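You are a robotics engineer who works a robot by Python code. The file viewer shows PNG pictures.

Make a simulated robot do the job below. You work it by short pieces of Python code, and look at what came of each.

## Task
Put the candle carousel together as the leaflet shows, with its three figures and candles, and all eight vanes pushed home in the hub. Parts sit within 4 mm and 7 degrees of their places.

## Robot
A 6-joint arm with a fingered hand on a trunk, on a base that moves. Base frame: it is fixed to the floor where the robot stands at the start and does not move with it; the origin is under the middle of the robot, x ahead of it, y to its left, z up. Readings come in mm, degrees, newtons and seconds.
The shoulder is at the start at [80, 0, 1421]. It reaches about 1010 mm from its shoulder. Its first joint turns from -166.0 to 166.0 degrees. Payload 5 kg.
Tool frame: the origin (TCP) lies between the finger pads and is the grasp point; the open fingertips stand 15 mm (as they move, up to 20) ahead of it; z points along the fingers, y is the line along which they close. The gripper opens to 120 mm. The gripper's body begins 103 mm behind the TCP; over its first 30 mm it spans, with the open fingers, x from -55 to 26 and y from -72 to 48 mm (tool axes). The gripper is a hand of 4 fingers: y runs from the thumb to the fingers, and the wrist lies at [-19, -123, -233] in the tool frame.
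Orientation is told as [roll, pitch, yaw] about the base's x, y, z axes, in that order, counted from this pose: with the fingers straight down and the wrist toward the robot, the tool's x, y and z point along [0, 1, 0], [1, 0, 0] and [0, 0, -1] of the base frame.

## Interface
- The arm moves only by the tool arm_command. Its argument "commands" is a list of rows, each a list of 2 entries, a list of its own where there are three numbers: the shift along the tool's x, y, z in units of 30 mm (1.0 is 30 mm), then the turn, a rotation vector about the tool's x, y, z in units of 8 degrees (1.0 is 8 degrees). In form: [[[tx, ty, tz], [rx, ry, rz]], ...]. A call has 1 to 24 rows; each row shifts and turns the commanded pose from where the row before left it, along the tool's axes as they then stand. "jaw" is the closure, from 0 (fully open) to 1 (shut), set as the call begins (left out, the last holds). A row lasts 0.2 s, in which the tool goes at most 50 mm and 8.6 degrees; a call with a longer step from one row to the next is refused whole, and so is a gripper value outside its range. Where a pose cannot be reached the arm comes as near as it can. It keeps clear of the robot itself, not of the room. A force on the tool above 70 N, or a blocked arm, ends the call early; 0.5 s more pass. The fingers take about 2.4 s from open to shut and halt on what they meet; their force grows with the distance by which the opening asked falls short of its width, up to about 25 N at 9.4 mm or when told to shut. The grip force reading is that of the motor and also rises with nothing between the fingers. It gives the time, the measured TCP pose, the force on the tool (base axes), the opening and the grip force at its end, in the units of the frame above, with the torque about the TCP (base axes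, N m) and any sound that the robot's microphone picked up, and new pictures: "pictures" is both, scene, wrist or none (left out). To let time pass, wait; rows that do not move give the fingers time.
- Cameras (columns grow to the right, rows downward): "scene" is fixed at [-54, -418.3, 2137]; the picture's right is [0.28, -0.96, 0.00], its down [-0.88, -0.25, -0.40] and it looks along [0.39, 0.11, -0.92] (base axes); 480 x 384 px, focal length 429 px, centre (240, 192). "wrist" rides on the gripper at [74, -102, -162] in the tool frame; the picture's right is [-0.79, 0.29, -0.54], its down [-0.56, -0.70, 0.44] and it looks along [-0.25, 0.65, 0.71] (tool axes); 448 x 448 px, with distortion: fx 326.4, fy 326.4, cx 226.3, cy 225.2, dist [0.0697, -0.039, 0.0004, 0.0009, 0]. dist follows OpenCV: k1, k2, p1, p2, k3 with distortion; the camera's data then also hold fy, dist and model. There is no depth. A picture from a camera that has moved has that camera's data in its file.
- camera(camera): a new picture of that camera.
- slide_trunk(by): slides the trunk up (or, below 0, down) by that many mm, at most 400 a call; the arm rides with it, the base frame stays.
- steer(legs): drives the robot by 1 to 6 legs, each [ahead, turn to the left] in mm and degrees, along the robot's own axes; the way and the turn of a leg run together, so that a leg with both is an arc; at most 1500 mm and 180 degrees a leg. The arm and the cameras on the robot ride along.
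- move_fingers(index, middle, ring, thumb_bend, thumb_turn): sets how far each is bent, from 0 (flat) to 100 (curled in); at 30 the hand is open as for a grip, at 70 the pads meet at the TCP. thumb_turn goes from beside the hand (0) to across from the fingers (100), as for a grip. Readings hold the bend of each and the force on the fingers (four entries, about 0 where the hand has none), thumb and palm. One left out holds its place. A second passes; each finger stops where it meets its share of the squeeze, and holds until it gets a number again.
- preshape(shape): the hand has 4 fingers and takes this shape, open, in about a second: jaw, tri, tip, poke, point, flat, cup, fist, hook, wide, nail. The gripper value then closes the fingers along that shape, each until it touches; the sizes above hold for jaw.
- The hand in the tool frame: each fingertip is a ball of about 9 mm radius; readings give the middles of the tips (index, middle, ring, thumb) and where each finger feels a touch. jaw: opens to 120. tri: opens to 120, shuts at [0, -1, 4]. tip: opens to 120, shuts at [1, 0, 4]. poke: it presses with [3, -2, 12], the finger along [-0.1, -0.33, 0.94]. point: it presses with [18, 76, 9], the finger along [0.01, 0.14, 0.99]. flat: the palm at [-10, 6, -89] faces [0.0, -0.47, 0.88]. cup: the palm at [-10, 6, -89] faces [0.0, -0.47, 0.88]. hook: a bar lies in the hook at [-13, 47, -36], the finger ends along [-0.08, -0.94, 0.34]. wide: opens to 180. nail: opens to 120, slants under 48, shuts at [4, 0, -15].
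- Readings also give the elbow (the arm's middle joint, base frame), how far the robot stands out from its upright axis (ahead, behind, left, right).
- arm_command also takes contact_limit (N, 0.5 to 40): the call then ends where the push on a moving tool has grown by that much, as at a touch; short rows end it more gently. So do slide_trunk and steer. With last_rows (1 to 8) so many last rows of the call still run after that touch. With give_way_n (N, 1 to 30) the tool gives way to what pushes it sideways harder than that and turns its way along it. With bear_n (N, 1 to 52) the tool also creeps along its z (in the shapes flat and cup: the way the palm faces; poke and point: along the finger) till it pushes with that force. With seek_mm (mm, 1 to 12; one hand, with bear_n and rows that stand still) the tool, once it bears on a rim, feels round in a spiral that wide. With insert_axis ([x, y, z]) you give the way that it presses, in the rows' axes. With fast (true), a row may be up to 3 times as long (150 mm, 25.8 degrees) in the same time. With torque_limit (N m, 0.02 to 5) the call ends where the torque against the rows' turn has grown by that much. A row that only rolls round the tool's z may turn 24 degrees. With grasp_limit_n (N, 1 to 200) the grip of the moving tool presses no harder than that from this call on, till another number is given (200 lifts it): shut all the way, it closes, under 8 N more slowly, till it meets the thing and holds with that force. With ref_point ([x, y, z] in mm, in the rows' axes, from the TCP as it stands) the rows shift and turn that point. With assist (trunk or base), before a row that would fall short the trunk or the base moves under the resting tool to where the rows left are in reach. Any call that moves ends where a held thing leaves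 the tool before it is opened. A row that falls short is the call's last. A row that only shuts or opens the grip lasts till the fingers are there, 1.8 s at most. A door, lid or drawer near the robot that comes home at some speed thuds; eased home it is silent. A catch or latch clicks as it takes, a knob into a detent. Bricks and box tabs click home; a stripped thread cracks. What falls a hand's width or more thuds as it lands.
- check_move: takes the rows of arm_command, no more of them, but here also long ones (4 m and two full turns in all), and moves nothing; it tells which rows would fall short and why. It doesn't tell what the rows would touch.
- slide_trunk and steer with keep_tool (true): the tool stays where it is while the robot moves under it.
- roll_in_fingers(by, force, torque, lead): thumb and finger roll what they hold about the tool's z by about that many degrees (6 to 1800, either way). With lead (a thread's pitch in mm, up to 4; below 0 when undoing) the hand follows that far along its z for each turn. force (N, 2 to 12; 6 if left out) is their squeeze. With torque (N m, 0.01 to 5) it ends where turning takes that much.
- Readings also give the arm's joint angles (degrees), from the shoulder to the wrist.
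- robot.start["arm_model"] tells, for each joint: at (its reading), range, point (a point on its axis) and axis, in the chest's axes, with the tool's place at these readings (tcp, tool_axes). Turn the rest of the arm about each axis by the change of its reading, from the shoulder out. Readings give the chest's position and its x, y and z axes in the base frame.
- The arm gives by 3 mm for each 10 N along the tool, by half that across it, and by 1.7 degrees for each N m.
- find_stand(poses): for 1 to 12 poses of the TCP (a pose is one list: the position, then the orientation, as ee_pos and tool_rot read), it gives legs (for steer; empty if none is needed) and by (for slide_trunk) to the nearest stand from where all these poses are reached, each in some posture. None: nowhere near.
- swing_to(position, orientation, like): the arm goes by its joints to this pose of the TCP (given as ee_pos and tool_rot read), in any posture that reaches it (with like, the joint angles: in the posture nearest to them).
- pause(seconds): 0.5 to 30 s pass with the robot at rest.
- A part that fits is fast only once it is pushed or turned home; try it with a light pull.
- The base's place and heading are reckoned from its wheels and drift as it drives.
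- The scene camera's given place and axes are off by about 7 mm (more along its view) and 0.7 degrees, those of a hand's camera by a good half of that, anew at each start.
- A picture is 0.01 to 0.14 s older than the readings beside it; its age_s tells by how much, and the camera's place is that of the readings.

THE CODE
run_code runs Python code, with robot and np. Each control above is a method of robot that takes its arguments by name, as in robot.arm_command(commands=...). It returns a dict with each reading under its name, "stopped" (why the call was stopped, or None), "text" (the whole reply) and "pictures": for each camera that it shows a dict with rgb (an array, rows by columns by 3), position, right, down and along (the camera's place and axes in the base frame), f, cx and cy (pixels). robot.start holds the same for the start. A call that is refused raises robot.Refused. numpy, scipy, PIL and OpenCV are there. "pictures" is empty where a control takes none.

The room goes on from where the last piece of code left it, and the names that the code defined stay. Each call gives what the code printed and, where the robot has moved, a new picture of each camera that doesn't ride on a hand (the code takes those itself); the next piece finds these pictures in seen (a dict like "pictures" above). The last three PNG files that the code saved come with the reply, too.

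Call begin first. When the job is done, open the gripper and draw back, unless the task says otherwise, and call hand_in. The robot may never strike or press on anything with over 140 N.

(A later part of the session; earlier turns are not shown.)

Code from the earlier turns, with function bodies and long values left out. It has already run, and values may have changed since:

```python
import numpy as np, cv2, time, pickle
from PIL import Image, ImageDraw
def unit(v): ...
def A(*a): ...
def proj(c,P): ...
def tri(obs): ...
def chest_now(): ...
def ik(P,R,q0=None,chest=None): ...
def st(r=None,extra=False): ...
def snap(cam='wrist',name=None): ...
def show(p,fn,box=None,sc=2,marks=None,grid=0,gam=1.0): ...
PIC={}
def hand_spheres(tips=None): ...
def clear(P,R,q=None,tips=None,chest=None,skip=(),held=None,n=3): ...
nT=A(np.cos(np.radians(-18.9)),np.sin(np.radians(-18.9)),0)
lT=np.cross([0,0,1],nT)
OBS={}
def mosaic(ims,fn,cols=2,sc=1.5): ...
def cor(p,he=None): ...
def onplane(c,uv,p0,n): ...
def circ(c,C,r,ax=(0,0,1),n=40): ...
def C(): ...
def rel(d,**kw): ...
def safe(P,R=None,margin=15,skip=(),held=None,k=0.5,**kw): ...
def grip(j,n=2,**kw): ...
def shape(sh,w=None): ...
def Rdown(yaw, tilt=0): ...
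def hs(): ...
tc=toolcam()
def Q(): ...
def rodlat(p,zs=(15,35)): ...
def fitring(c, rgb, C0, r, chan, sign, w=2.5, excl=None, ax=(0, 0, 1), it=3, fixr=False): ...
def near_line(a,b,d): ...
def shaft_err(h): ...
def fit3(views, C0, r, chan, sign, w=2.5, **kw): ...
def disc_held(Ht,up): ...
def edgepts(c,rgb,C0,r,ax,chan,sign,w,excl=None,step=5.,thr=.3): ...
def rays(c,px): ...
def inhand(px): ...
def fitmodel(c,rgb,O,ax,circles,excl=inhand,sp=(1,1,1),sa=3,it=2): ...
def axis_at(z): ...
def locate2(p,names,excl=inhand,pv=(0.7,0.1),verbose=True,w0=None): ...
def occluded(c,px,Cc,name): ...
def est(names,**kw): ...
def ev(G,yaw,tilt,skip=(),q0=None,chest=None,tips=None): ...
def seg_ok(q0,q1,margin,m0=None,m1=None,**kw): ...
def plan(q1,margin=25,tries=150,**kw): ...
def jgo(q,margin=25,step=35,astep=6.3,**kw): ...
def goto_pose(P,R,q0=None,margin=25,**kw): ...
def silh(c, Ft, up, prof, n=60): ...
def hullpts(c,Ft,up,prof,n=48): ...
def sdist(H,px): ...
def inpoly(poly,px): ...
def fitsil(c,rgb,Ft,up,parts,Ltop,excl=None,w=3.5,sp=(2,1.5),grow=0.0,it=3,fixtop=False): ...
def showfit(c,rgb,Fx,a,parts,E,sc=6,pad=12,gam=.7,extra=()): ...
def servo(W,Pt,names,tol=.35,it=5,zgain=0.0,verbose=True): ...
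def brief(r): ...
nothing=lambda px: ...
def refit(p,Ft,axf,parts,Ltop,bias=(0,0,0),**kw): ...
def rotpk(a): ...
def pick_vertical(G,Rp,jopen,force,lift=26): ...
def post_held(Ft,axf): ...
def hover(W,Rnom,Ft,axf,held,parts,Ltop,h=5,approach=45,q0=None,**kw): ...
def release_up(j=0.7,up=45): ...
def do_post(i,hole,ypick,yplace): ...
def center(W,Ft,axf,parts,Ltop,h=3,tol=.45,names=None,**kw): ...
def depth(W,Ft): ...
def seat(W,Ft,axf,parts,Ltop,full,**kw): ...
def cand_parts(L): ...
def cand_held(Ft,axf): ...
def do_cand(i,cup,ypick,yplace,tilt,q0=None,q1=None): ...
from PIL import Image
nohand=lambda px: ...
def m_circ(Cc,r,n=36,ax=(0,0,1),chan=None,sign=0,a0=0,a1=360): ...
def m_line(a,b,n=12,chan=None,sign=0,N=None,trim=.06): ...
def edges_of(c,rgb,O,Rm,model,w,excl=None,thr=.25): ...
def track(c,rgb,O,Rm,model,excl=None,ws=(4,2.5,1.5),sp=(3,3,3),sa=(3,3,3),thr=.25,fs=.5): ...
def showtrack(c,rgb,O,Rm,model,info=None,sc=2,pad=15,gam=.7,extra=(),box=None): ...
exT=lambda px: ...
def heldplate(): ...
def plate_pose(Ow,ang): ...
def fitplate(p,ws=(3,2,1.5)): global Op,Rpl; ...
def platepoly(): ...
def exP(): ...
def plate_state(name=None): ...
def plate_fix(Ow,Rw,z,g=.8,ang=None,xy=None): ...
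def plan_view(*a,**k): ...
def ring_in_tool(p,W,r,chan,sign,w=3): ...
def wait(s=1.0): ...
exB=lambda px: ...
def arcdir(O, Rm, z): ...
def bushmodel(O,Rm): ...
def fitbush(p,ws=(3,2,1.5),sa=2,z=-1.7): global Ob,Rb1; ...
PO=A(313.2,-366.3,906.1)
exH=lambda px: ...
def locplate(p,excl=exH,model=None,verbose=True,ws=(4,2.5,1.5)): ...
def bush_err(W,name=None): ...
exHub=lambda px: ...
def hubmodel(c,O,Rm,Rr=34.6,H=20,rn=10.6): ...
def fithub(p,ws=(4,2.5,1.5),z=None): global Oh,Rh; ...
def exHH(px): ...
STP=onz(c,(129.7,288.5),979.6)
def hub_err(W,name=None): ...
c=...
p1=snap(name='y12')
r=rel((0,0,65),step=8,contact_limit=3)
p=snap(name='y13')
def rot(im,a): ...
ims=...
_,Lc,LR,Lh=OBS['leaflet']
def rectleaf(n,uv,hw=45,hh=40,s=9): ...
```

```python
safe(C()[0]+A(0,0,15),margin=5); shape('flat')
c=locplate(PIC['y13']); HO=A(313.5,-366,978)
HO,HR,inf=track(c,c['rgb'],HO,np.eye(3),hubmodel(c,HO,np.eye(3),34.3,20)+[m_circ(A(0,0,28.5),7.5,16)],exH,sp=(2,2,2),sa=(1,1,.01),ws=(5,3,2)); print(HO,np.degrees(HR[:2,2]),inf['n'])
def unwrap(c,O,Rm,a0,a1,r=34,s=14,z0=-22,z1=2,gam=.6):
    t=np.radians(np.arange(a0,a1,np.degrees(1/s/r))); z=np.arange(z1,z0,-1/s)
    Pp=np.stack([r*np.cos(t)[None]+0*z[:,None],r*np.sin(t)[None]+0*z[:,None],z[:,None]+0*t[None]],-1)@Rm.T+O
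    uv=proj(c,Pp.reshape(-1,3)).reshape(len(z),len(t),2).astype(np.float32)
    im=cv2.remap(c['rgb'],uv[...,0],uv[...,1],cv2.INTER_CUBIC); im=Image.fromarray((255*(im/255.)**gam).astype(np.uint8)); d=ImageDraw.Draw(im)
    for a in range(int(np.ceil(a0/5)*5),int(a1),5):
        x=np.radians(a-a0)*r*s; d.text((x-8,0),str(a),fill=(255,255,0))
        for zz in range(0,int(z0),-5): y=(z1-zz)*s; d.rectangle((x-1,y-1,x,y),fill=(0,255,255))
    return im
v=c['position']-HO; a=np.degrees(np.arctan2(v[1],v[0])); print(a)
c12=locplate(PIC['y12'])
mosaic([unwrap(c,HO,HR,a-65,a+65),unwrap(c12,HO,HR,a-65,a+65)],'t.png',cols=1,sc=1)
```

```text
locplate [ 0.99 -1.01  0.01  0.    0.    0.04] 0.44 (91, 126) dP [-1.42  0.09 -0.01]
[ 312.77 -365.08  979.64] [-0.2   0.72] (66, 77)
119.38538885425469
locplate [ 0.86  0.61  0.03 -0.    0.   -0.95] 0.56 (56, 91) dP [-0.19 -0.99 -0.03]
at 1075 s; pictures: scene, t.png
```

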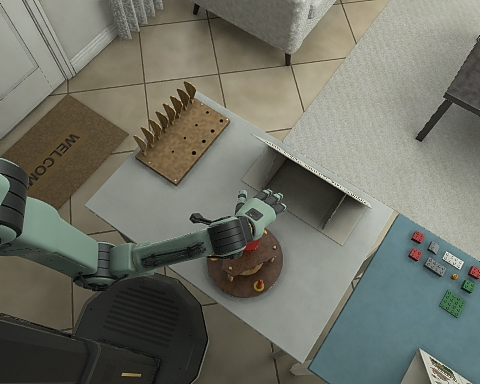

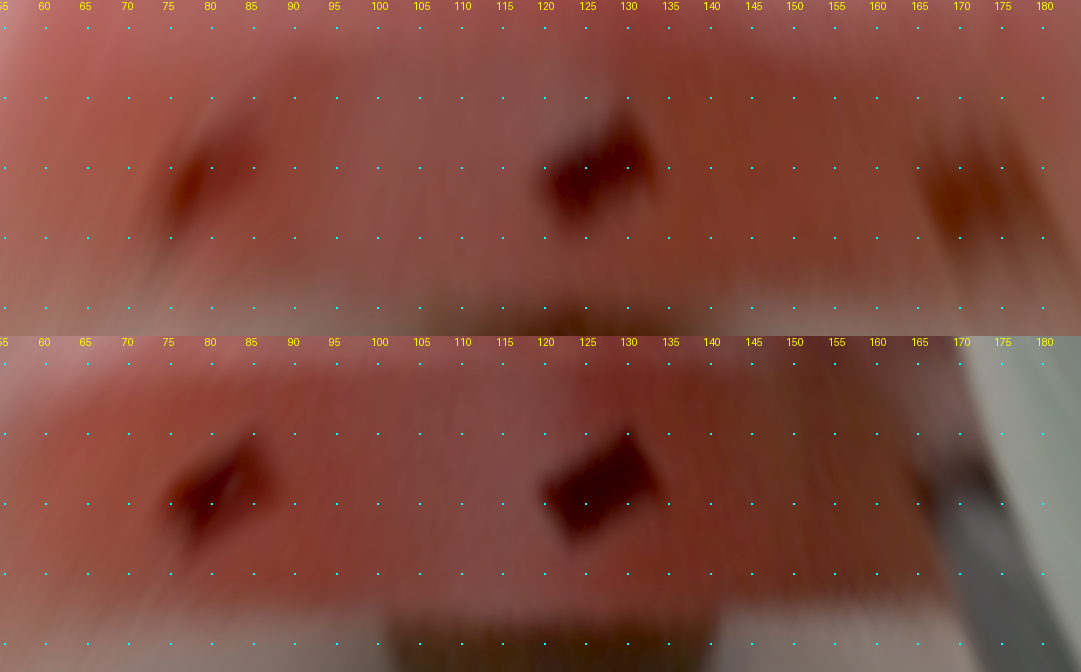

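```python
HO=A(313.2,-365.6,978.5)
def dirz(a,el=0): return A(np.cos(np.radians(a))*np.cos(np.radians(el)),np.sin(np.radians(a))*np.cos(np.radians(el)),np.sin(np.radians(el)))
SL=HO+dirz(81)*34+A(0,0,-10)
seeds=[A(12,-10,0,76,-92,-45,-32),A(10,10,0,80,-80,-90,-100),A(10,10,0,80,-80,-90,80)]
cs=plan_view(SL,81,0,115,uvs=((130,280),(110,350),(100,150),(200,380),(200,80)),seeds=seeds)
for x in cs[:8]: print(x)
```

```text
(np.float64(182.20730280158776), array([ 30.56,  -7.83,   0.  ,  93.16, -79.05, -46.9 ,  -6.63]), (110, 350), 240, (36.6, 'plate', 'th'))
(np.float64(182.2073028015878), array([ 30.56,  -7.83,   0.  ,  93.16, -79.05, -46.9 ,  -6.63]), (110, 350), 240, (36.6, 'plate', 'th'))
(np.float64(182.2073028015878), array([ 30.56,  -7.83,   0.  ,  93.16, -79.05, -46.9 ,  -6.63]), (110, 350), 240, (36.6, 'plate', 'th'))
(np.float64(197.83235872355004), array([ 30.59,  -9.72,   0.  ,  94.47, -88.43, -55.8 ,  13.14]), (130, 280), 255, (26.8, 'hub', 'th'))
(np.float64(197.8323587235511), array([ 30.59,  -9.72,   0.  ,  94.47, -88.43, -55.8 ,  13.14]), (130, 280), 255, (26.8, 'hub', 'th'))
(np.float64(197.83235872355112), array([ 30.59,  -9.72,   0.  ,  94.47, -88.43, -55.8 ,  13.14]), (130, 280), 255, (26.8, 'hub', 'th'))
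(np.float64(200.0927444047874), array([ 32.52, -11.28,   0.  ,  96.13, -87.61, -42.76,  13.21]), (110, 350), 255, (42.9, 'hub', 'th'))
(np.float64(200.09274440478742), array([ 32.52, -11.28,   0.  ,  96.13, -87.61, -42.76,  13.21]), (110, 350), 255, (42.9, 'hub', 'th'))
at 1075 s; pictures: none, as the robot has not moved
```

```python
jgo(cs[0][1]); st(None,True); wait(.6); p=snap(name='z0')
def rvs(c,S0,az,w=16,h=13,s=20,gam=.5,marks=()):
    n=dirz(az); side=A(-n[1],n[0],0); a=np.arange(-w,w,1/s)+.5/s; z=np.arange(h,-h,-1/s)-.5/s
    Pp=S0+a[None,:,None]*side+z[:,None,None]*A(0,0,1)
    uv=proj(c,Pp.reshape(-1,3)).reshape(len(z),len(a),2).astype(np.float32)
    im=cv2.remap(c['rgb'],uv[...,0],uv[...,1],cv2.INTER_CUBIC); im=Image.fromarray((255*(im/255.)**gam).astype(np.uint8)); d=ImageDraw.Draw(im)
    for aa in range(-(int(w)//2)*2,int(w)+1,2):
        if aa%4==0: d.text(((aa+w)*s-4,0),str(aa),fill=(255,255,0))
        for zz in range(-(int(h)//2)*2,int(h)+1,2):
            x,y=(aa+w)*s,(h-zz)*s; d.rectangle((x-1,y-1,x,y),fill=(0,255,255))
            if aa==0: d.text((0,y-5),str(zz),fill=(255,255,0))
    for mk in marks:
        q=np.array([onplane(c,u,S0,n)-S0 for u in mk]); d.line([((x@side+w)*s,(h-x[2])*s) for x in q],fill=(0,255,0))
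    v=c['position']-S0; d.text((20,20),'cam az %.1f el %.1f d %.0f'%(np.degrees(np.arctan2(v[1],v[0])),np.degrees(np.arcsin(unit(v)[2])),np.linalg.norm(v)),fill=(0,255,0))
    return im
ims=[rvs(cor(p),SL,81)]
P0,R0c=C()
for nm,dz in (('z1',20),('z2',40)):
    safe(P0+A(0,0,dz),margin=10); wait(.6); ims.append(rvs(cor(snap(name=nm)),SL,81))
mosaic(ims+[show(p,None,sc=1.15)],'t.png',sc=1)
```

```text
t 1079.1 pos [369.3, -417.4, 1003.7] rot [-82.3, 8.6, -23.5] F [0.0, 0.5, 0.3] M [-0.02, 0.0, 0.03] w 0.1 ff 0.1 stop: None
   q [30.4, -7.6, 0.0, 92.8, -79.0, -46.9, -6.3] elbow [67.7, 9.2, 1137.8] tips [[14.5, 115.2, -28.5], [-14.5, 127.6, -24.0], [-41.9, 115.9, -28.8], [49.1, 67.2, -56.1]] fF [0.0, 0.0, 0.0, 0.0, 0.1, 0.0] bend [0.0, 0.0, 1.0, 70.0, 0.0]
at 1082 s; pictures: scene, t.png
```

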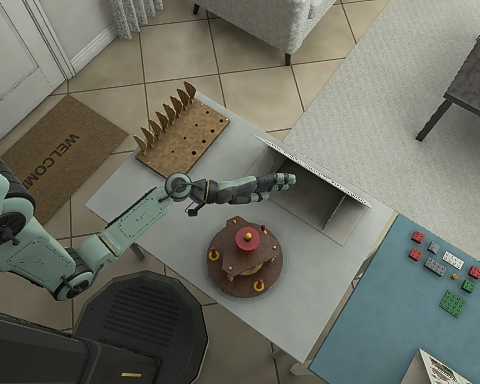

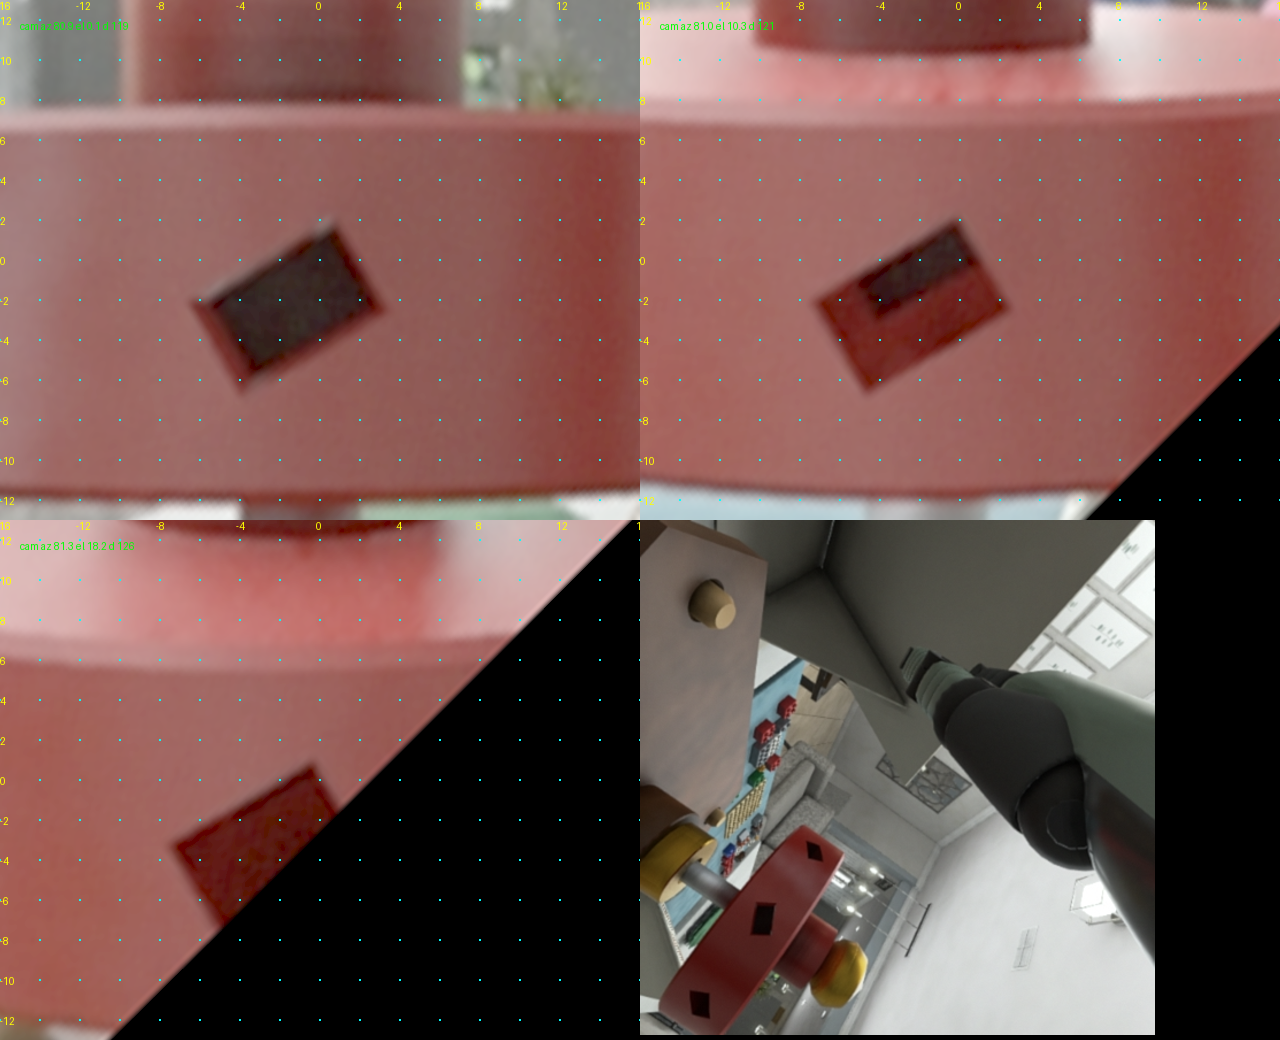

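```python
VP={k:OBS[k][1].copy() for k in OBS if k[0]=='v' and k[1:].isdigit()}
azn=np.degrees(np.arctan2(-nT[1],-nT[0])); print(azn,nT,lT)
ims=[rvs(cor(PIC[n]),A(*VP['v1'][:2],810),azn,w=40,h=56,s=7,gam=.7) for n in ('v1b','w0','w2')]
mosaic(ims,'t.png',cols=3,sc=1)
show(PIC['x4'],'w.png',box=(0,0,310,200),sc=4.5,gam=.7)
```

```text
161.1 [ 0.95 -0.32  0.  ] [ 0.32  0.95 -0.  ]
at 1082 s; pictures: t.png, w.png
```

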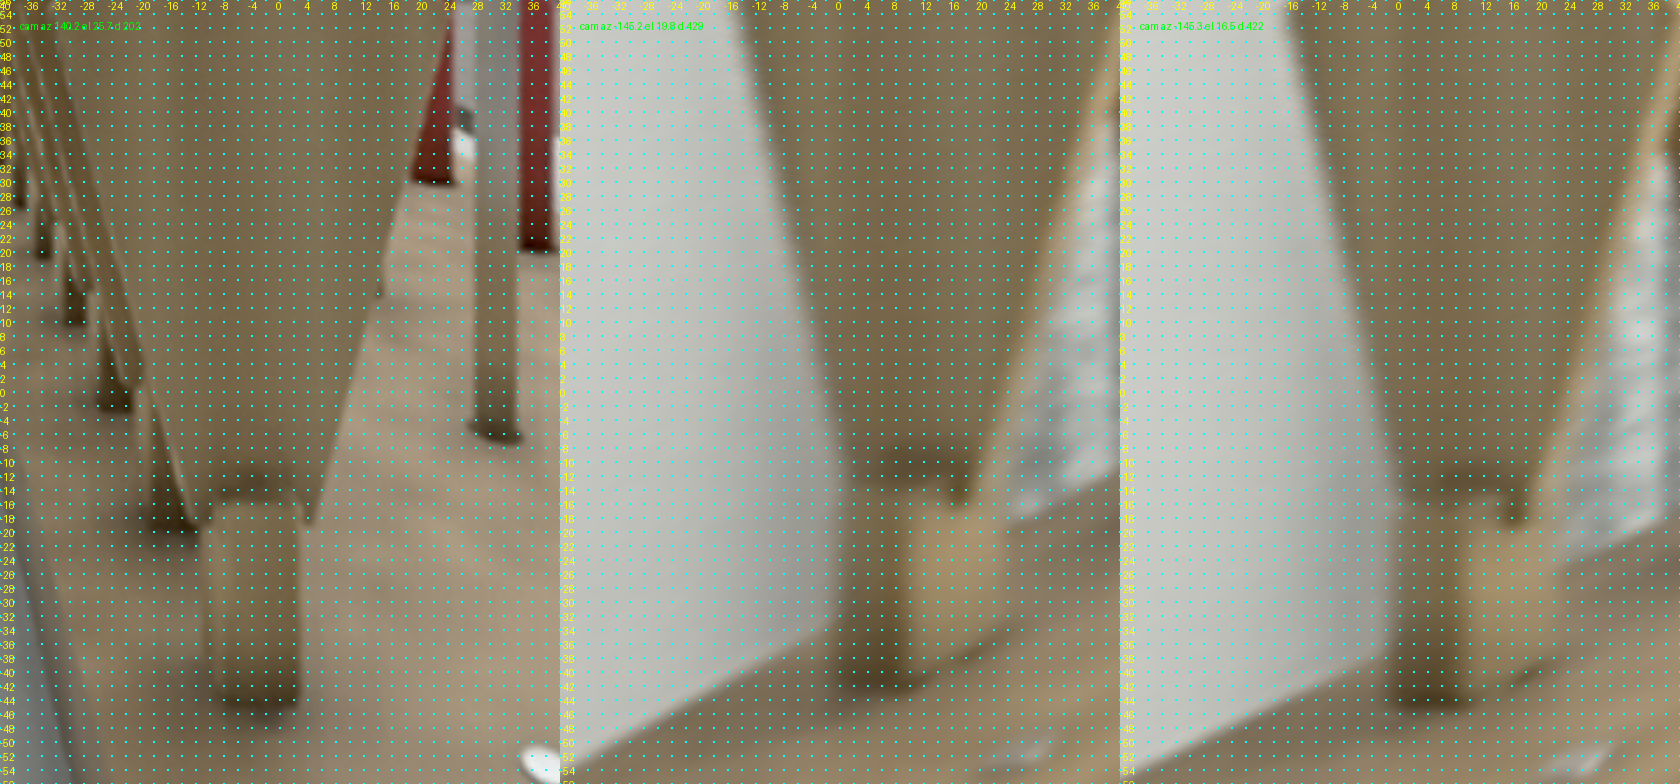

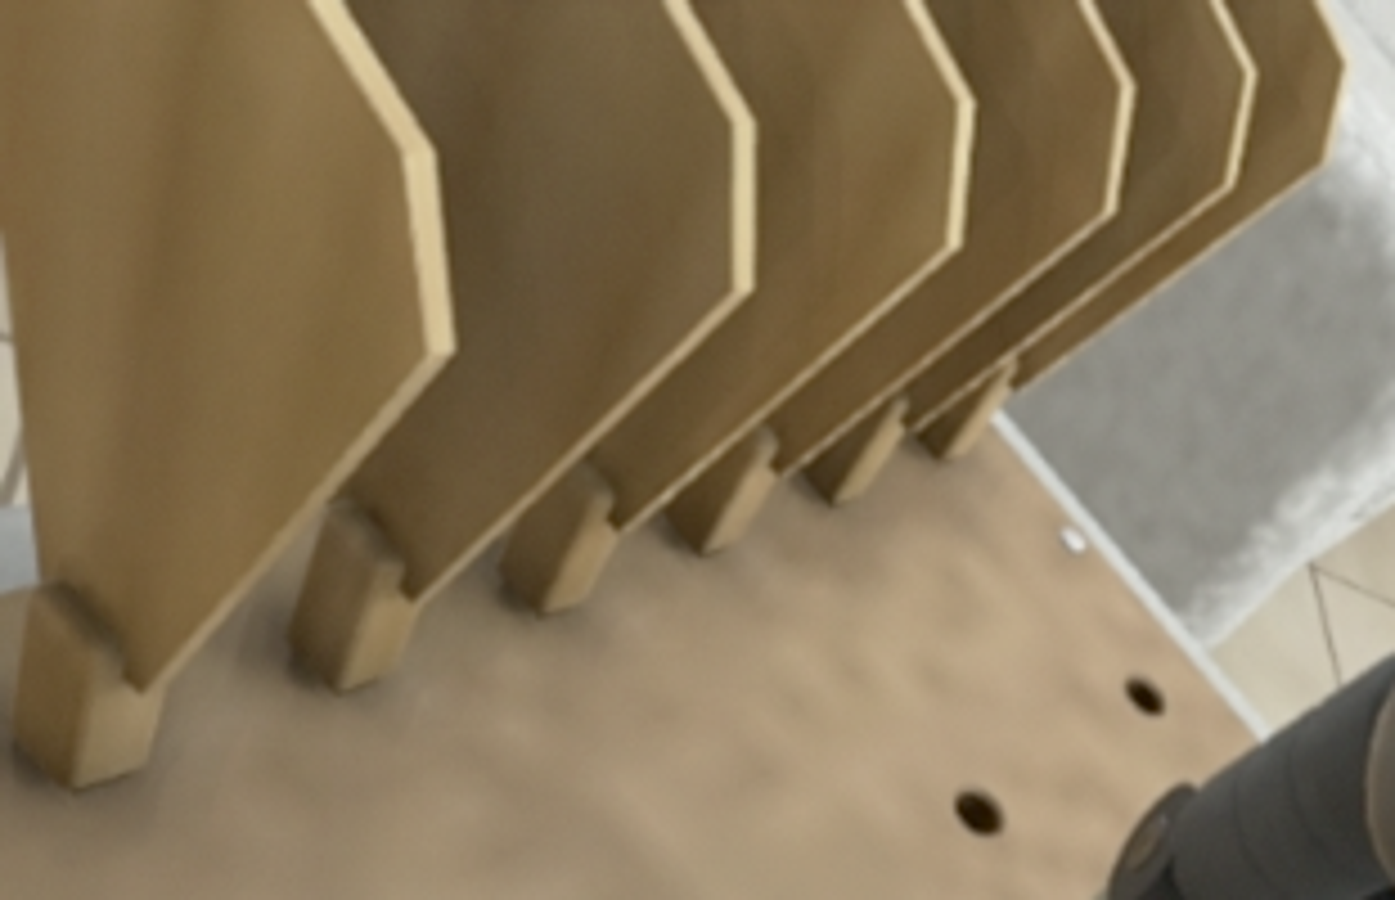

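```python
for k in VP: OBS[k]=('box',A(*VP[k][:2],830)-nT*5,OBS[k][2],A(8,34,70))
mosaic([show(PIC['w0'],None,box=(270,10,448,150),sc=4.5,grid=10,gam=.7),show(PIC['w4'],None,box=(10,0,220,100),sc=4.5,grid=10,gam=.7),show(PIC['c2'],None,box=(0,10,180,320),sc=3,grid=10,gam=.7),show(PIC['v1b'],None,sc=2,grid=20)],'t.png',sc=1)
```

```text
at 1082 s; pictures: t.png
```

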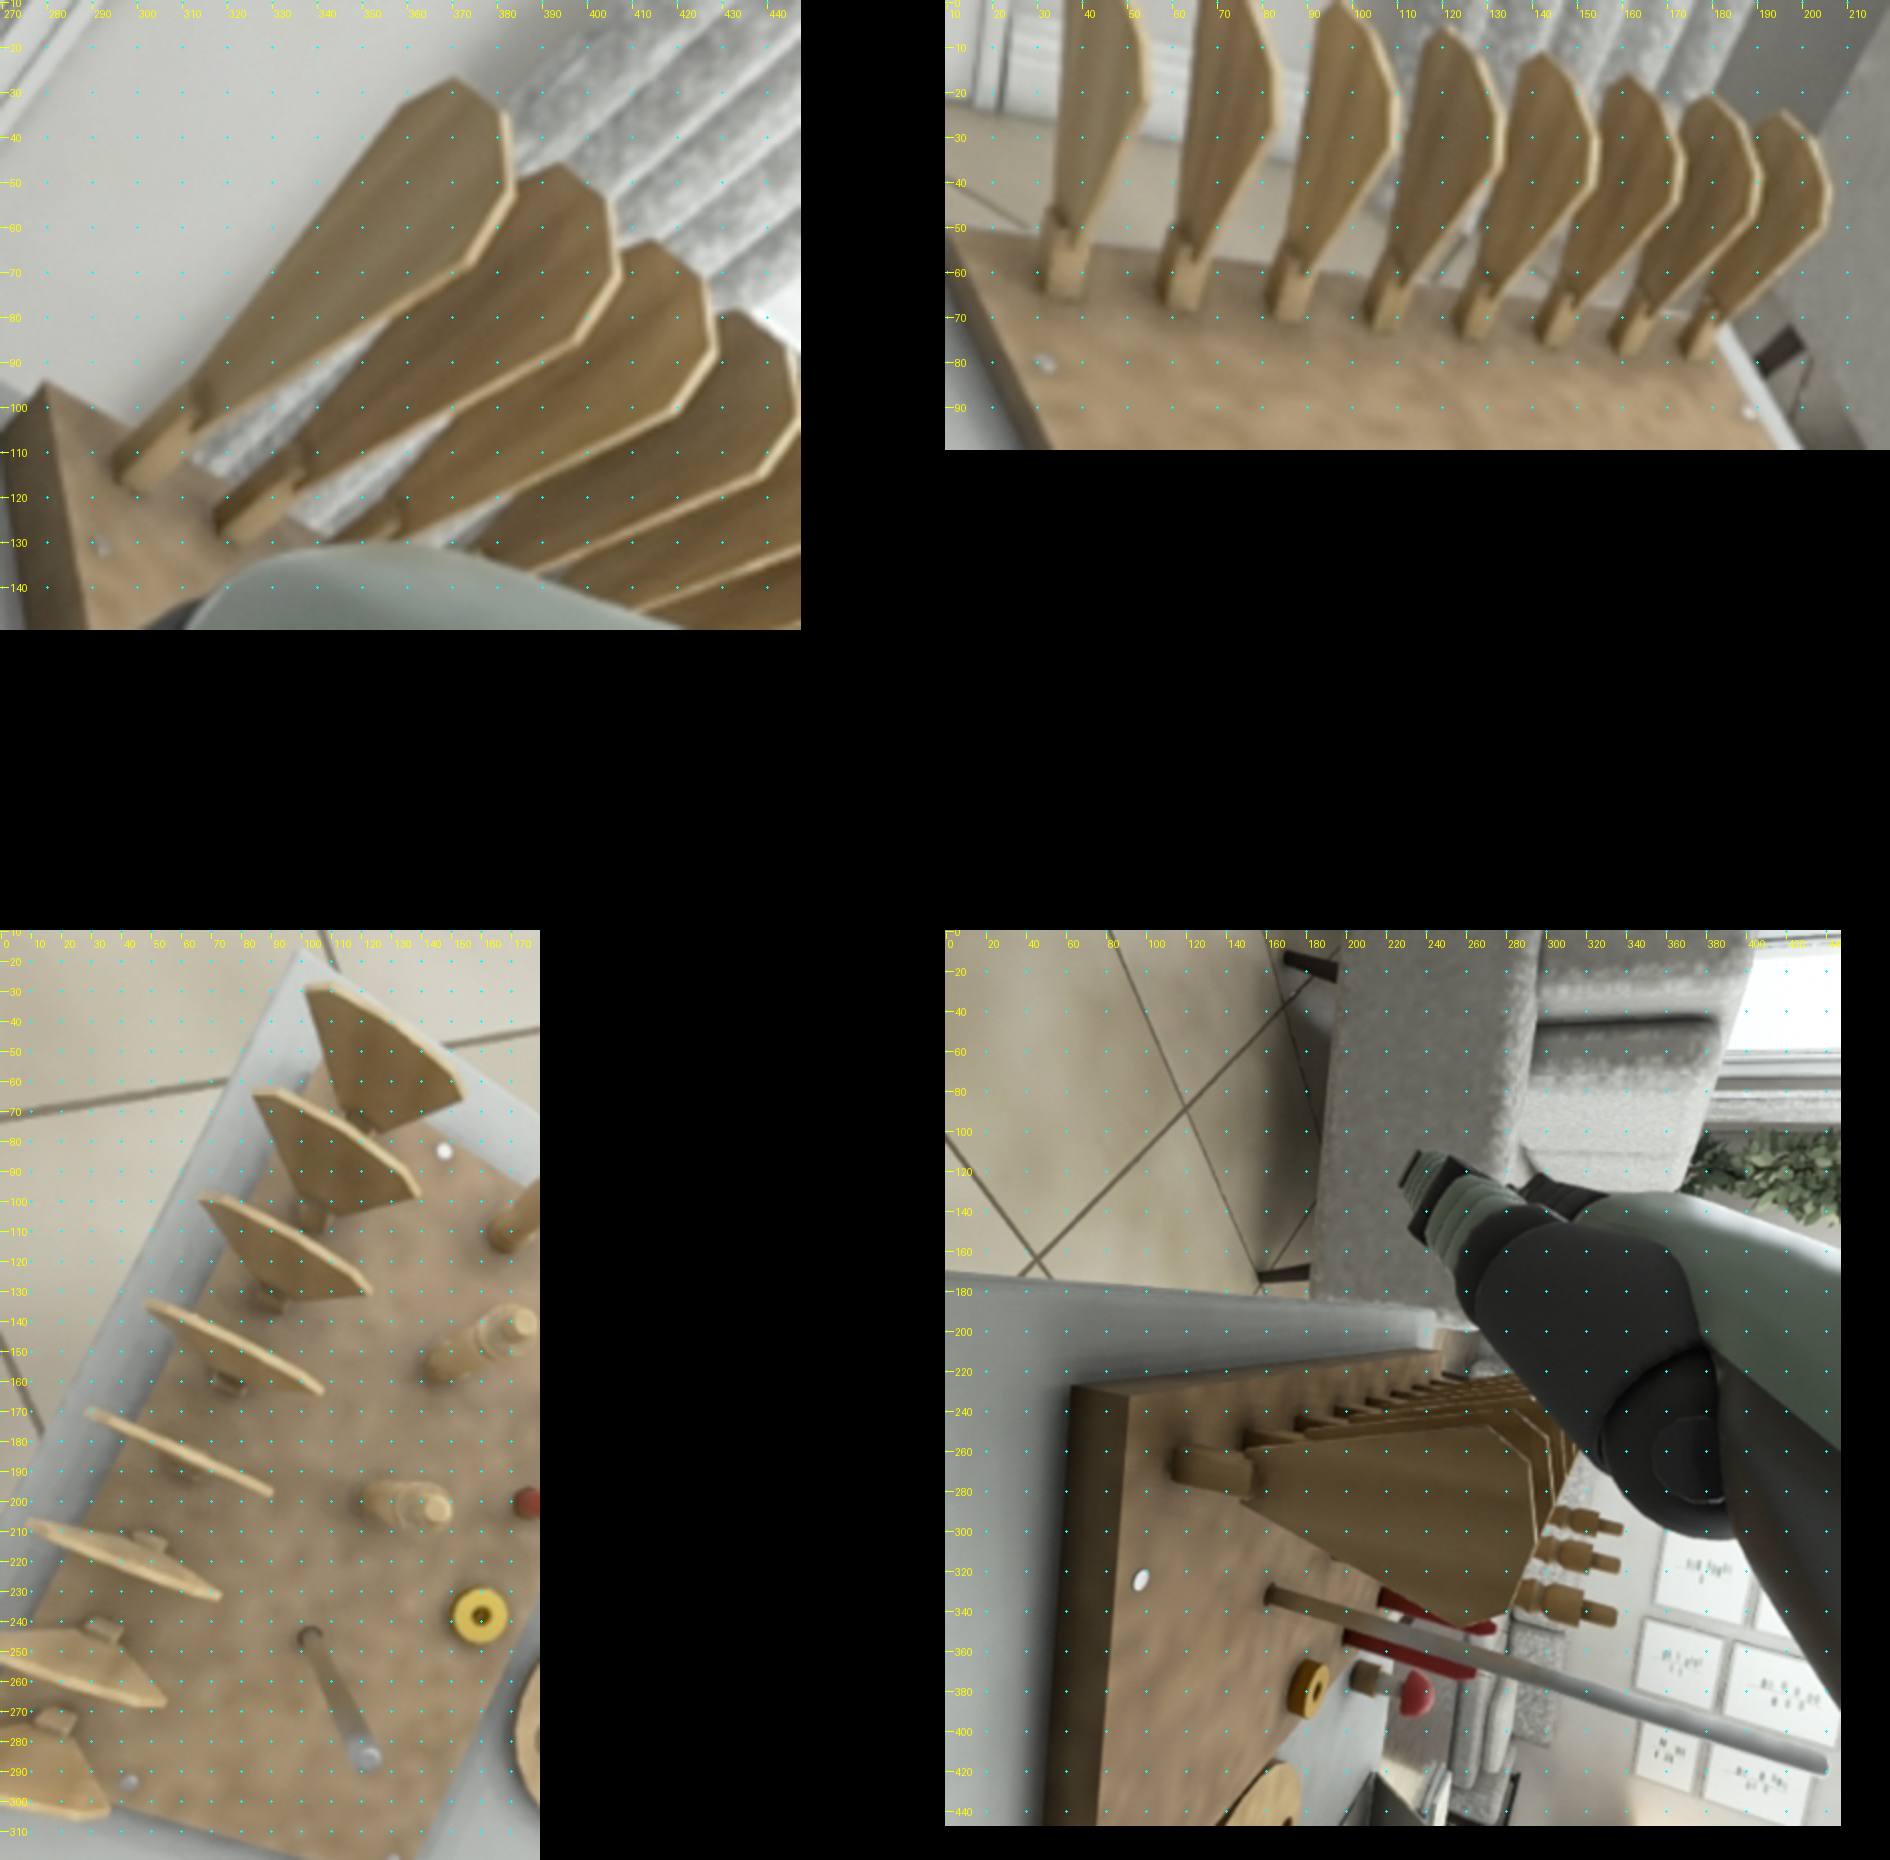

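```python
cw0,cw4,cc2,cvb=[cor(PIC[n]) for n in ('w0','w4','c2','v1b')]
tb=lambda X:A(X@nT,X@lT,X[2])
for nm,o in (('v1 wide right',[(cw0,(373.5,68.5)),(cw4,(54,21.5)),(cc2,(35.5,303)),(cvb,(263,347))]),('v1 wide left',[(cw0,(359,33)),(cvb,(271,247))]),('v1 top',[(cw0,(381.5,34)),(cvb,(295.5,306))]),('v1 low right',[(cw0,(312,105.5)),(cw4,(38,53.5)),(cvb,(147,284.5))]),('v8 wide right',[(cw4,(204.5,50)),(cc2,(153.5,66))]),('v4 wide right',[(cw4,(132,40)),(cc2,(90,197)),(cw0,(438.5,115))]),('v8 top',[(cw4,(202.5,30)),(cc2,(131,39))])):
    X,e=tri(o); print(nm,tb(X),e)
```

```text
v1 wide right [526.65 240.95 863.57] [array([-0. , -0.5]), array([ 0.3, -1.3]), array([1.2, 0.2]), array([-2.9, -0.5])]
v1 wide left [526.31 300.74 862.94] [array([-0.5,  0.4]), array([1., 0.])]
v1 top [525.74 270.43 881.29] [array([-0.8,  0.7]), array([1.6, 0.1])]
v1 low right [523.69 263.09 787.09] [array([-0.4,  0.7]), array([-0.7,  0.1]), array([ 2.4, -0.5])]
v8 wide right [806.22 240.39 861.45] [array([-0.6, -0.2]), array([ 1. , -0.4])]
v4 wide right [646.3  239.38 860.74] [array([-0. , -2.7]), array([1.7, 0.4]), array([-2.5,  2.1])]
v8 top [808.44 270.58 879.61] [array([-0.4, -0.1]), array([ 0.8, -0.3])]
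at 1082 s; pictures: none, as the robot has not moved
```

```python
VB={f'v{k+1}':nT*(526+40*k)+lT*270.3+A(0,0,762.5) for k in range(8)}
for k in VB: OBS[k]=('box',VB[k]+A(0,0,60),OBS[k][2],A(2.5,31,60))
def rvp(c,S0,ex,ey,w,h0,h1,s=7,gam=.7,g=5,marks=()):
    a=np.arange(-w,w,1/s)+.5/s; z=np.arange(h1,h0,-1/s)-.5/s; n=np.cross(ex,ey)
    Pp=S0+a[None,:,None]*ex+z[:,None,None]*ey
    uv=proj(c,Pp.reshape(-1,3)).reshape(len(z),len(a),2).astype(np.float32)
    im=cv2.remap(c['rgb'],uv[...,0],uv[...,1],cv2.INTER_CUBIC); im=Image.fromarray((255*(im/255.)**gam).astype(np.uint8)); d=ImageDraw.Draw(im)
    for aa in range(-(int(w)//g)*g,int(w)+1,g):
        d.text(((aa+w)*s-4,0),str(aa),fill=(255,255,0))
        for zz in range(int(np.ceil(h0/g))*g,int(h1)+1,g):
            x,y=(aa+w)*s,(h1-zz)*s; d.rectangle((x-1,y-1,x,y),fill=(0,255,255))
            if aa==0: d.text((0,y-5),str(zz),fill=(255,255,0))
    for mk in marks:
        q=np.array([onplane(c,u,S0,n)-S0 for u in np.atleast_2d(mk)]); d.line([((x@ex+w)*s,(h1-x@ey)*s) for x in q],fill=(0,255,0))
    return im
cx4=cor(PIC['x4'])
mosaic([rvp(cvb,VB['v1']-nT*1.5,-lT,A(0,0,1),38,-8,128,s=8),rvp(cx4,VB['v3']-nT*1.5,-lT,A(0,0,1),38,-8,128,s=8),rvp(cx4,VB['v3']-lT*6,nT,A(0,0,1),18,-8,50,s=16)],'t.png',cols=3,sc=1)
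```

```text
at 1082 s; pictures: t.png
```

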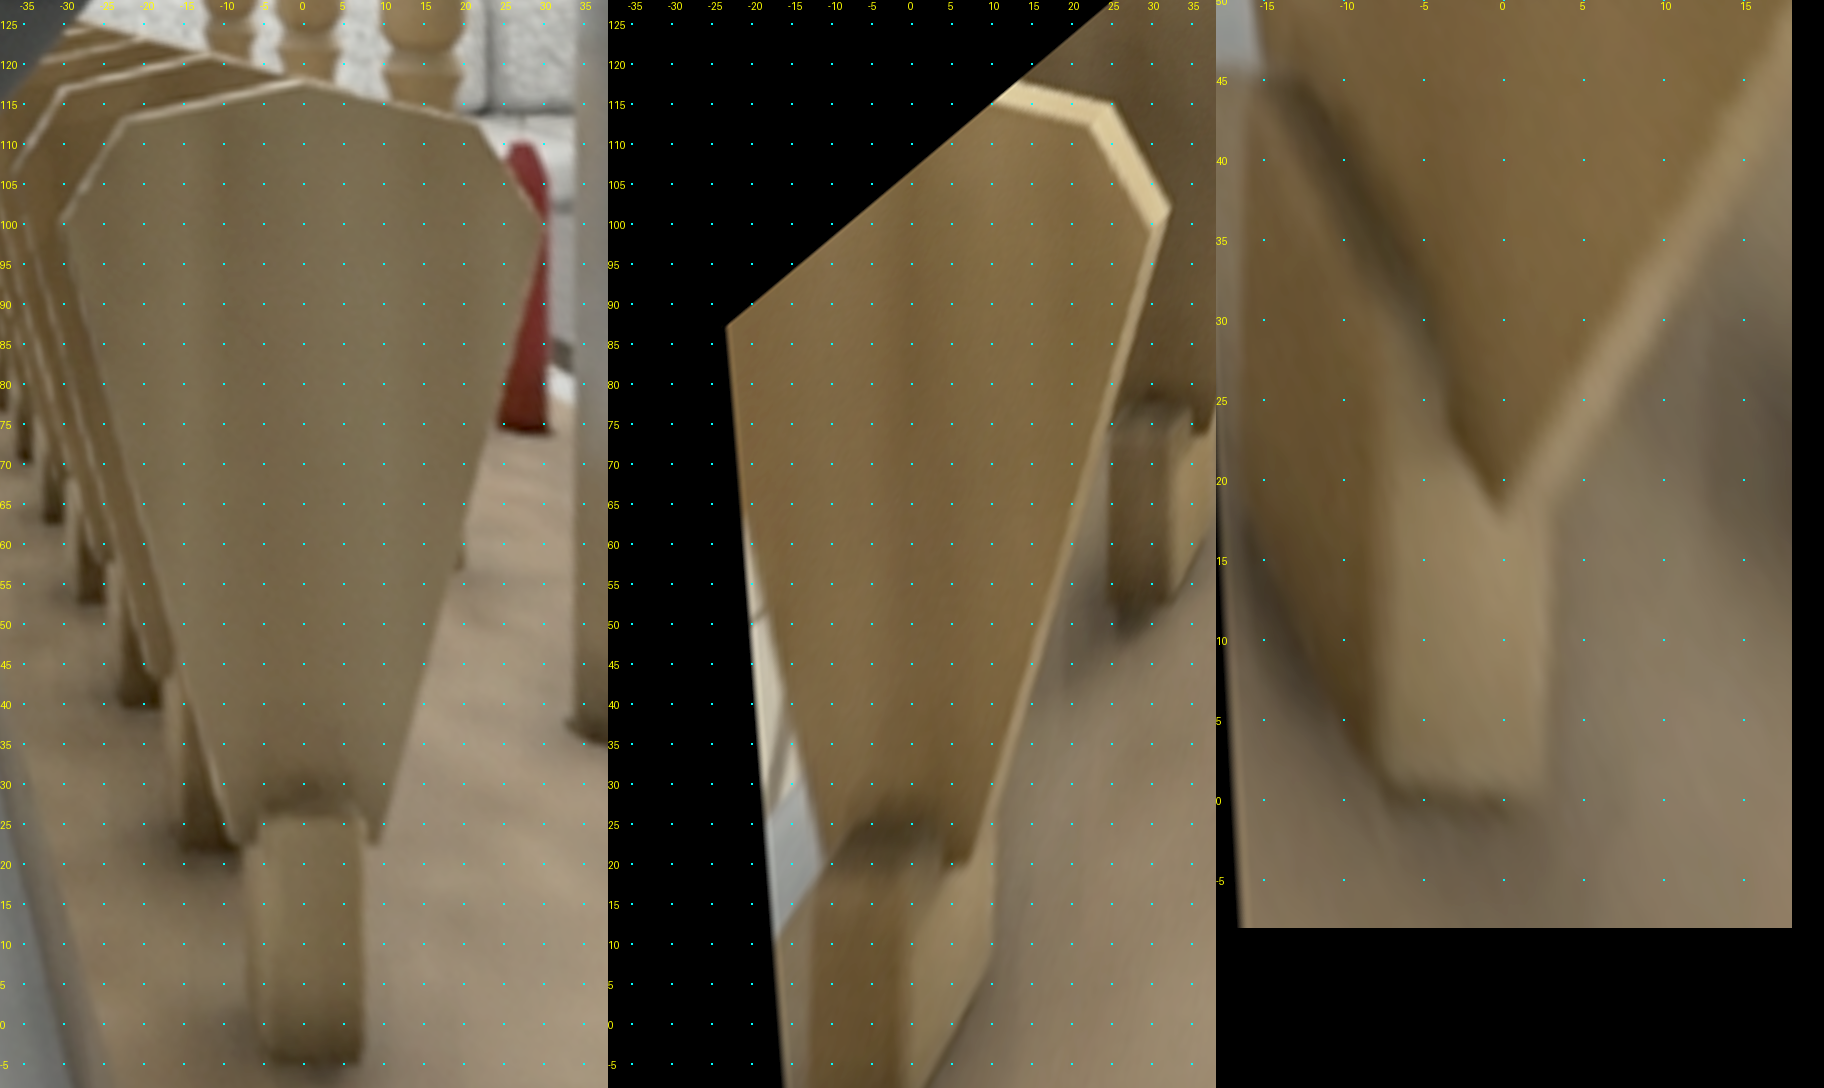

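```python
a=rvp(dict(tc,rgb=PIC['h_tri']['rgb']),A(19,15,0),A(0,1,0),A(0,0,-1),55,-25,85,s=7,g=10)
b=rvp(dict(tc,rgb=PIC['x14']['rgb']),A(19,15,0),A(0,1,0),A(0,0,-1),55,-25,85,s=7,g=10)
mosaic([a,b],'t.png',sc=1)
H,lab=hand_spheres(PIC['h_tri']['rd']['fingertips']); print(H[lab=='f0'])
```

```text
[[  9.    40.   -70.    13.  ]
 [  9.27  39.6  -62.81  12.75]
 [  9.54  39.2  -55.63  12.5 ]
 [  9.81  38.79 -48.44  12.25]
 [ 10.08  38.39 -41.25  12.  ]
 [ 10.08  38.39 -41.25  12.  ]
 [ 10.33  36.02 -35.35  11.8 ]
 [ 10.58  33.66 -29.44  11.6 ]
 [ 10.83  31.29 -23.54  11.4 ]
 [ 11.08  28.92 -17.64  11.2 ]
 [ 11.32  26.56 -11.73  11.  ]
 [ 11.32  26.56 -11.73  11.  ]
 [ 11.52  23.64  -7.47  10.5 ]
 [ 11.71  20.73  -3.22  10.  ]
 [ 11.91  17.81   1.04   9.5 ]
 [ 12.1   14.9    5.3    9.  ]]
at 1082 s; pictures: t.png
```

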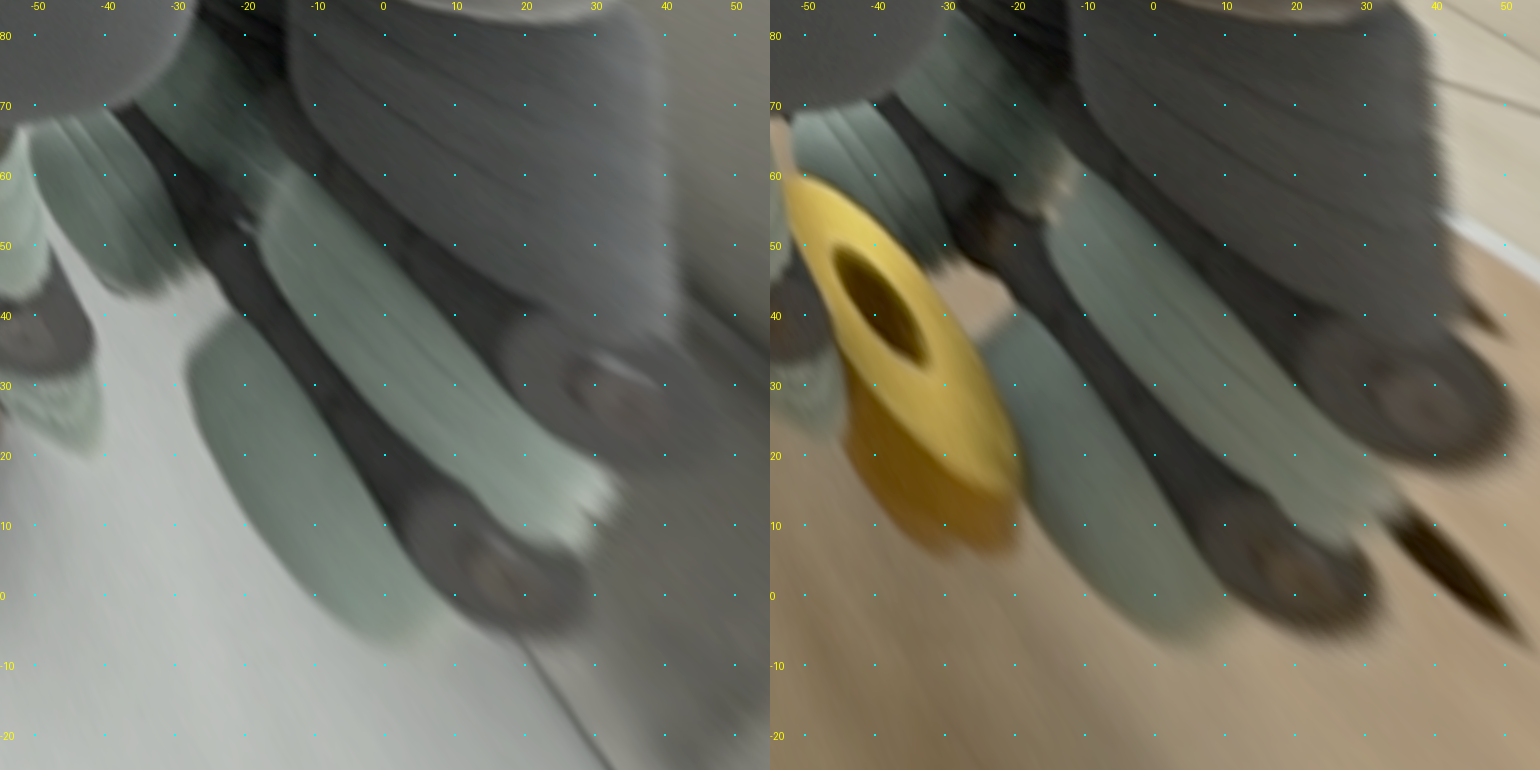

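```python
def Rins(phi,pitch=30):
    r=dirz(phi); t=A(-r[1],r[0],0); w=np.cos(np.radians(pitch))*t+np.sin(np.radians(pitch))*A(0,0,1); z=-r; return np.array([w,np.cross(z,w),z]).T
tipsV=[[11.5,15,5],[-11.5,15,5],[-33,-8,-66],[0,-15,3]]
cp,cR=chest_now()
for dz in (0,-100,-160):
    ch=(cp+A(0,0,dz),cR); print('chest',ch[0][2])
    for k in ('v1','v4','v8'): ev(VB[k]+A(0,0,104),-18.9,0,skip=tuple(VB),tips=tipsV,chest=ch,q0=[0,15,0,70,0,-50,10])
    for phi in (70,81,92):
        for d in (138,200):
            P=HO+A(0,0,-10)+dirz(phi)*(d+4); q,e=ik(P,Rins(phi),A(10,0,0,90,-80,-90,-30),ch); print('  ins',phi,d,q,round(e,1),clear(P,Rins(phi),q,tipsV,ch))
```

```text
chest 1547.3
-18.9 0 [-15.48   2.56   0.    87.43 -23.05 -60.22  40.59] 0.0 [(93.7, 'rack', 'f0'), (114.7, 'table', 'f0'), (310.1, 'leaflet', 'palm')]
-18.9 0 [ -7.7   18.44   0.    66.28 -19.86 -52.47  34.2 ] 0.0 [(93.7, 'rack', 'f0'), (114.7, 'table', 'f0'), (281.8, 'leaflet', 'palm')]
-18.9 0 [ -1.19  49.5    0.    11.93 -26.62 -26.5   40.3 ] 31.5 [(93.7, 'rack', 'f0'), (114.7, 'table', 'f0'), (277.3, 'leaflet', 'palm')]
  ins 70 138 [   5.19    9.53    0.     72.2   -49.83 -114.52  -98.25] 0.0 [(43.4, 'plate', 'f1'), (66.3, 'P1', 'f1'), (93.5, 'hub', 'f1')]
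  ins 70 200 [  -1.64   13.44    0.     64.01  -45.93 -115.    -89.78] 22.9 [(96.7, 'plate', 'f1'), (119.2, 'P1', 'f1'), (131.1, 'v1', 'farm')]
  ins 81 138 [   1.08   -0.52    0.     84.39  -53.16 -110.49 -104.67] 0.0 [(43.4, 'plate', 'f1'), (79.4, 'P1', 'f1'), (87.7, 'K2', 'f1')]
  ins 81 200 [  -7.48    1.02    0.     81.54  -49.81 -115.    -97.78] 13.0 [(96.7, 'plate', 'f1'), (129.8, 'K2', 'f1'), (131.5, 'P1', 'f1')]
  ins 92 138 [  -2.39  -10.43    0.     94.29  -55.34 -104.41 -109.24] 0.0 [(43.5, 'plate', 'f1'), (81.6, 'K2', 'f1'), (93.7, 'hub', 'f1')]
  ins 92 200 [ -14.12   -9.49    0.     93.44  -51.7  -113.86 -101.99] 0.0 [(96.8, 'plate', 'f1'), (123.1, 'K2', 'f1'), (145.7, 'P1', 'f1')]
chest 1447.3
-18.9 0 [-15.48   3.02   0.   103.71 -20.52 -75.78  33.9 ] 0.0 [(93.7, 'rack', 'f0'), (114.7, 'table', 'f0'), (280.0, 'plate', 'uarm')]
-18.9 0 [ -7.7   17.58   0.    84.39 -16.79 -68.86  28.  ] 0.0 [(93.7, 'rack', 'f0'), (114.7, 'table', 'f0'), (268.8, 'plate', 'uarm')]
-18.9 0 [ -1.35  45.13   0.    37.14 -16.23 -48.18  27.39] 0.0 [(93.7, 'rack', 'f0'), (114.7, 'table', 'f0'), (271.5, 'leaflet', 'farm')]
  ins 70 138 [   7.21    4.79    0.     91.    -58.35 -115.   -112.72] 50.9 [(43.4, 'plate', 'f1'), (66.3, 'P1', 'f1'), (93.5, 'hub', 'f1')]
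  ins 70 200 [   0.55    6.35    0.     86.38  -56.18 -115.   -105.54] 84.0 [(96.7, 'plate', 'f1'), (119.2, 'P1', 'f1'), (123.9, 'v1', 'farm')]
  ins 81 138 [   2.46   -3.27    0.    102.45  -59.82 -115.   -119.55] 23.2 [(43.4, 'plate', 'f1'), (79.4, 'P1', 'f1'), (87.7, 'K2', 'f1')]
  ins 81 200 [  -4.67   -4.03    0.    100.63  -58.36 -115.   -112.85] 62.0 [(96.7, 'plate', 'f1'), (129.8, 'K2', 'f1'), (131.5, 'P1', 'f1')]
  ins 92 138 [  -2.39  -11.47    0.    112.07  -60.22 -113.39 -124.2 ] 0.0 [(43.5, 'plate', 'f1'), (81.6, 'K2', 'f1'), (93.7, 'hub', 'f1')]
  ins 92 200 [ -10.68  -13.37    0.    111.47  -58.92 -115.   -117.12] 36.8 [(96.8, 'plate', 'f1'), (123.1, 'K2', 'f1'), (145.7, 'P1', 'f1')]
chest 1387.3
-18.9 0 [-15.48   5.24   0.   111.46 -19.94 -85.14  30.41] 0.0 [(93.7, 'rack', 'f0'), (114.7, 'table', 'f0'), (260.4, 'plate', 'uarm')]
-18.9 0 [ -7.7   19.12   0.    92.33 -15.99 -77.95  25.22] 0.0 [(93.7, 'rack', 'f0'), (114.7, 'table', 'f0'), (245.8, 'plate', 'uarm')]
-18.9 0 [ -1.35  42.92   0.    51.56 -13.92 -59.98  23.48] 0.0 [(93.7, 'rack', 'f0'), (114.7, 'table', 'f0'), (264.2, 'leaflet', 'farm')]
  ins 70 138 [   8.11    3.26    0.    101.08  -63.91 -115.   -122.31] 74.5 [(43.4, 'plate', 'f1'), (66.3, 'P1', 'f1'), (93.5, 'hub', 'f1')]
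  ins 70 200 [   1.47    3.83    0.     98.01  -62.79 -115.   -116.09] 109.5 [(96.7, 'plate', 'f1'), (119.2, 'P1', 'f1'), (127.5, 'v1', 'farm')]
  ins 81 138 [   3.7    -4.07    0.    111.6   -64.47 -115.   -128.76] 44.6 [(43.4, 'plate', 'f1'), (79.4, 'P1', 'f1'), (87.7, 'K2', 'f1')]
  ins 81 200 [  -3.39   -5.36    0.    110.33  -63.88 -115.   -122.54] 84.2 [(96.7, 'plate', 'f1'), (129.8, 'K2', 'f1'), (131.5, 'P1', 'f1')]
  ins 92 138 [  -1.19  -11.33    0.    121.08  -64.15 -115.   -133.75] 13.3 [(43.5, 'plate', 'f1'), (81.6, 'K2', 'f1'), (93.7, 'hub', 'f1')]
  ins 92 200 [  -8.8   -14.29    0.    120.78  -63.6  -115.   -126.72] 57.0 [(96.8, 'plate', 'f1'), (123.1, 'K2', 'f1'), (145.7, 'P1', 'f1')]
at 1082 s; pictures: none, as the robot has not moved
```

```python
safe(C()[0]+A(20,60,60),margin=15)
shape('tri',16); hs()
RV=np.array([lT,-nT,A(0,0,1)]).T
Rp=Rdown(-18.9,0); TV=A(0,0,4.2)
goto_pose(VB['v1']+A(0,0,118+40)-Rp@TV,Rp,q0=[-15,3,0,87,-23,-60,40]); st(None,True)
safe(VB['v1']+A(0,0,118+14)-Rp@TV,Rp,margin=2,step=10); wait(.6)
BL=[(9,23),(30,100),(22,113),(0,118),(-22,113),(-30,100),(-9,23)]; TB=1.4; BX,BY,BH=6.0,5.8,28
def vanemodel(block=True):
    M=[]; P3=lambda q,y:A(q[0],y,q[1])
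    M.append(m_line(P3(BL[0],-TB),P3(BL[1],-TB),24)); M.append(m_line(P3(BL[1],-TB),P3(BL[2],-TB),6)); M.append(m_line(P3(BL[2],-TB),P3(BL[3],-TB),8))
    M.append(m_line(P3(BL[6],TB),P3(BL[5],TB),24))
    if block:
        M+= [m_line((BX,-BY,0),(BX,-BY,16),6),m_line((-BX,BY,0),(-BX,BY,22),8),m_line((BX,-BY,0),(BX,BY,0),6),m_line((-BX,BY,0),(BX,BY,0),6)]
    return M
MV=vanemodel()
p=snap(name='a0'); c=cor(p)
showtrack(c,p['rgb'],VB['v1'],RV,MV,None,sc=5,box=(120,230,290,400)).save('t.png'); show(p,'w.png',sc=2)
```

```text
w 15.8 ff 0.0 tips [11.3, 15.8, 3.5] [-11.1, 17.6, 4.3] [0.0, -18.3, 3.6] fF [0.0, 0.0, 0.0, 0.0, 0.0, 0.0] F [0.5, -0.5, 0.8] M [-0.01, 0.0, -0.01] [('mean force', [-0.05, -0.11, -0.34])]
t 1091.9 pos [586.5, 83.4, 925.5] rot [-0.2, 0.0, -19.0] F [-0.2, -1.0, -0.1] M [-0.02, 0.02, 0.03] w 15.8 ff 0.2 stop: None
   q [-15.5, 2.4, 0.0, 96.6, -21.7, -68.8, 37.0] elbow [132.6, 13.8, 1144.5] tips [[11.3, 15.8, 3.5], [-11.1, 17.6, 4.3], [-32.9, -7.9, -64.4], [0.4, -17.7, 3.6]] fF [0.1, 0.0, 0.1, 0.0, 0.1, 0.0] bend [65.0, 65.0, 95.0, 65.0, 100.0]
at 1094 s; pictures: scene, t.png, w.png
```

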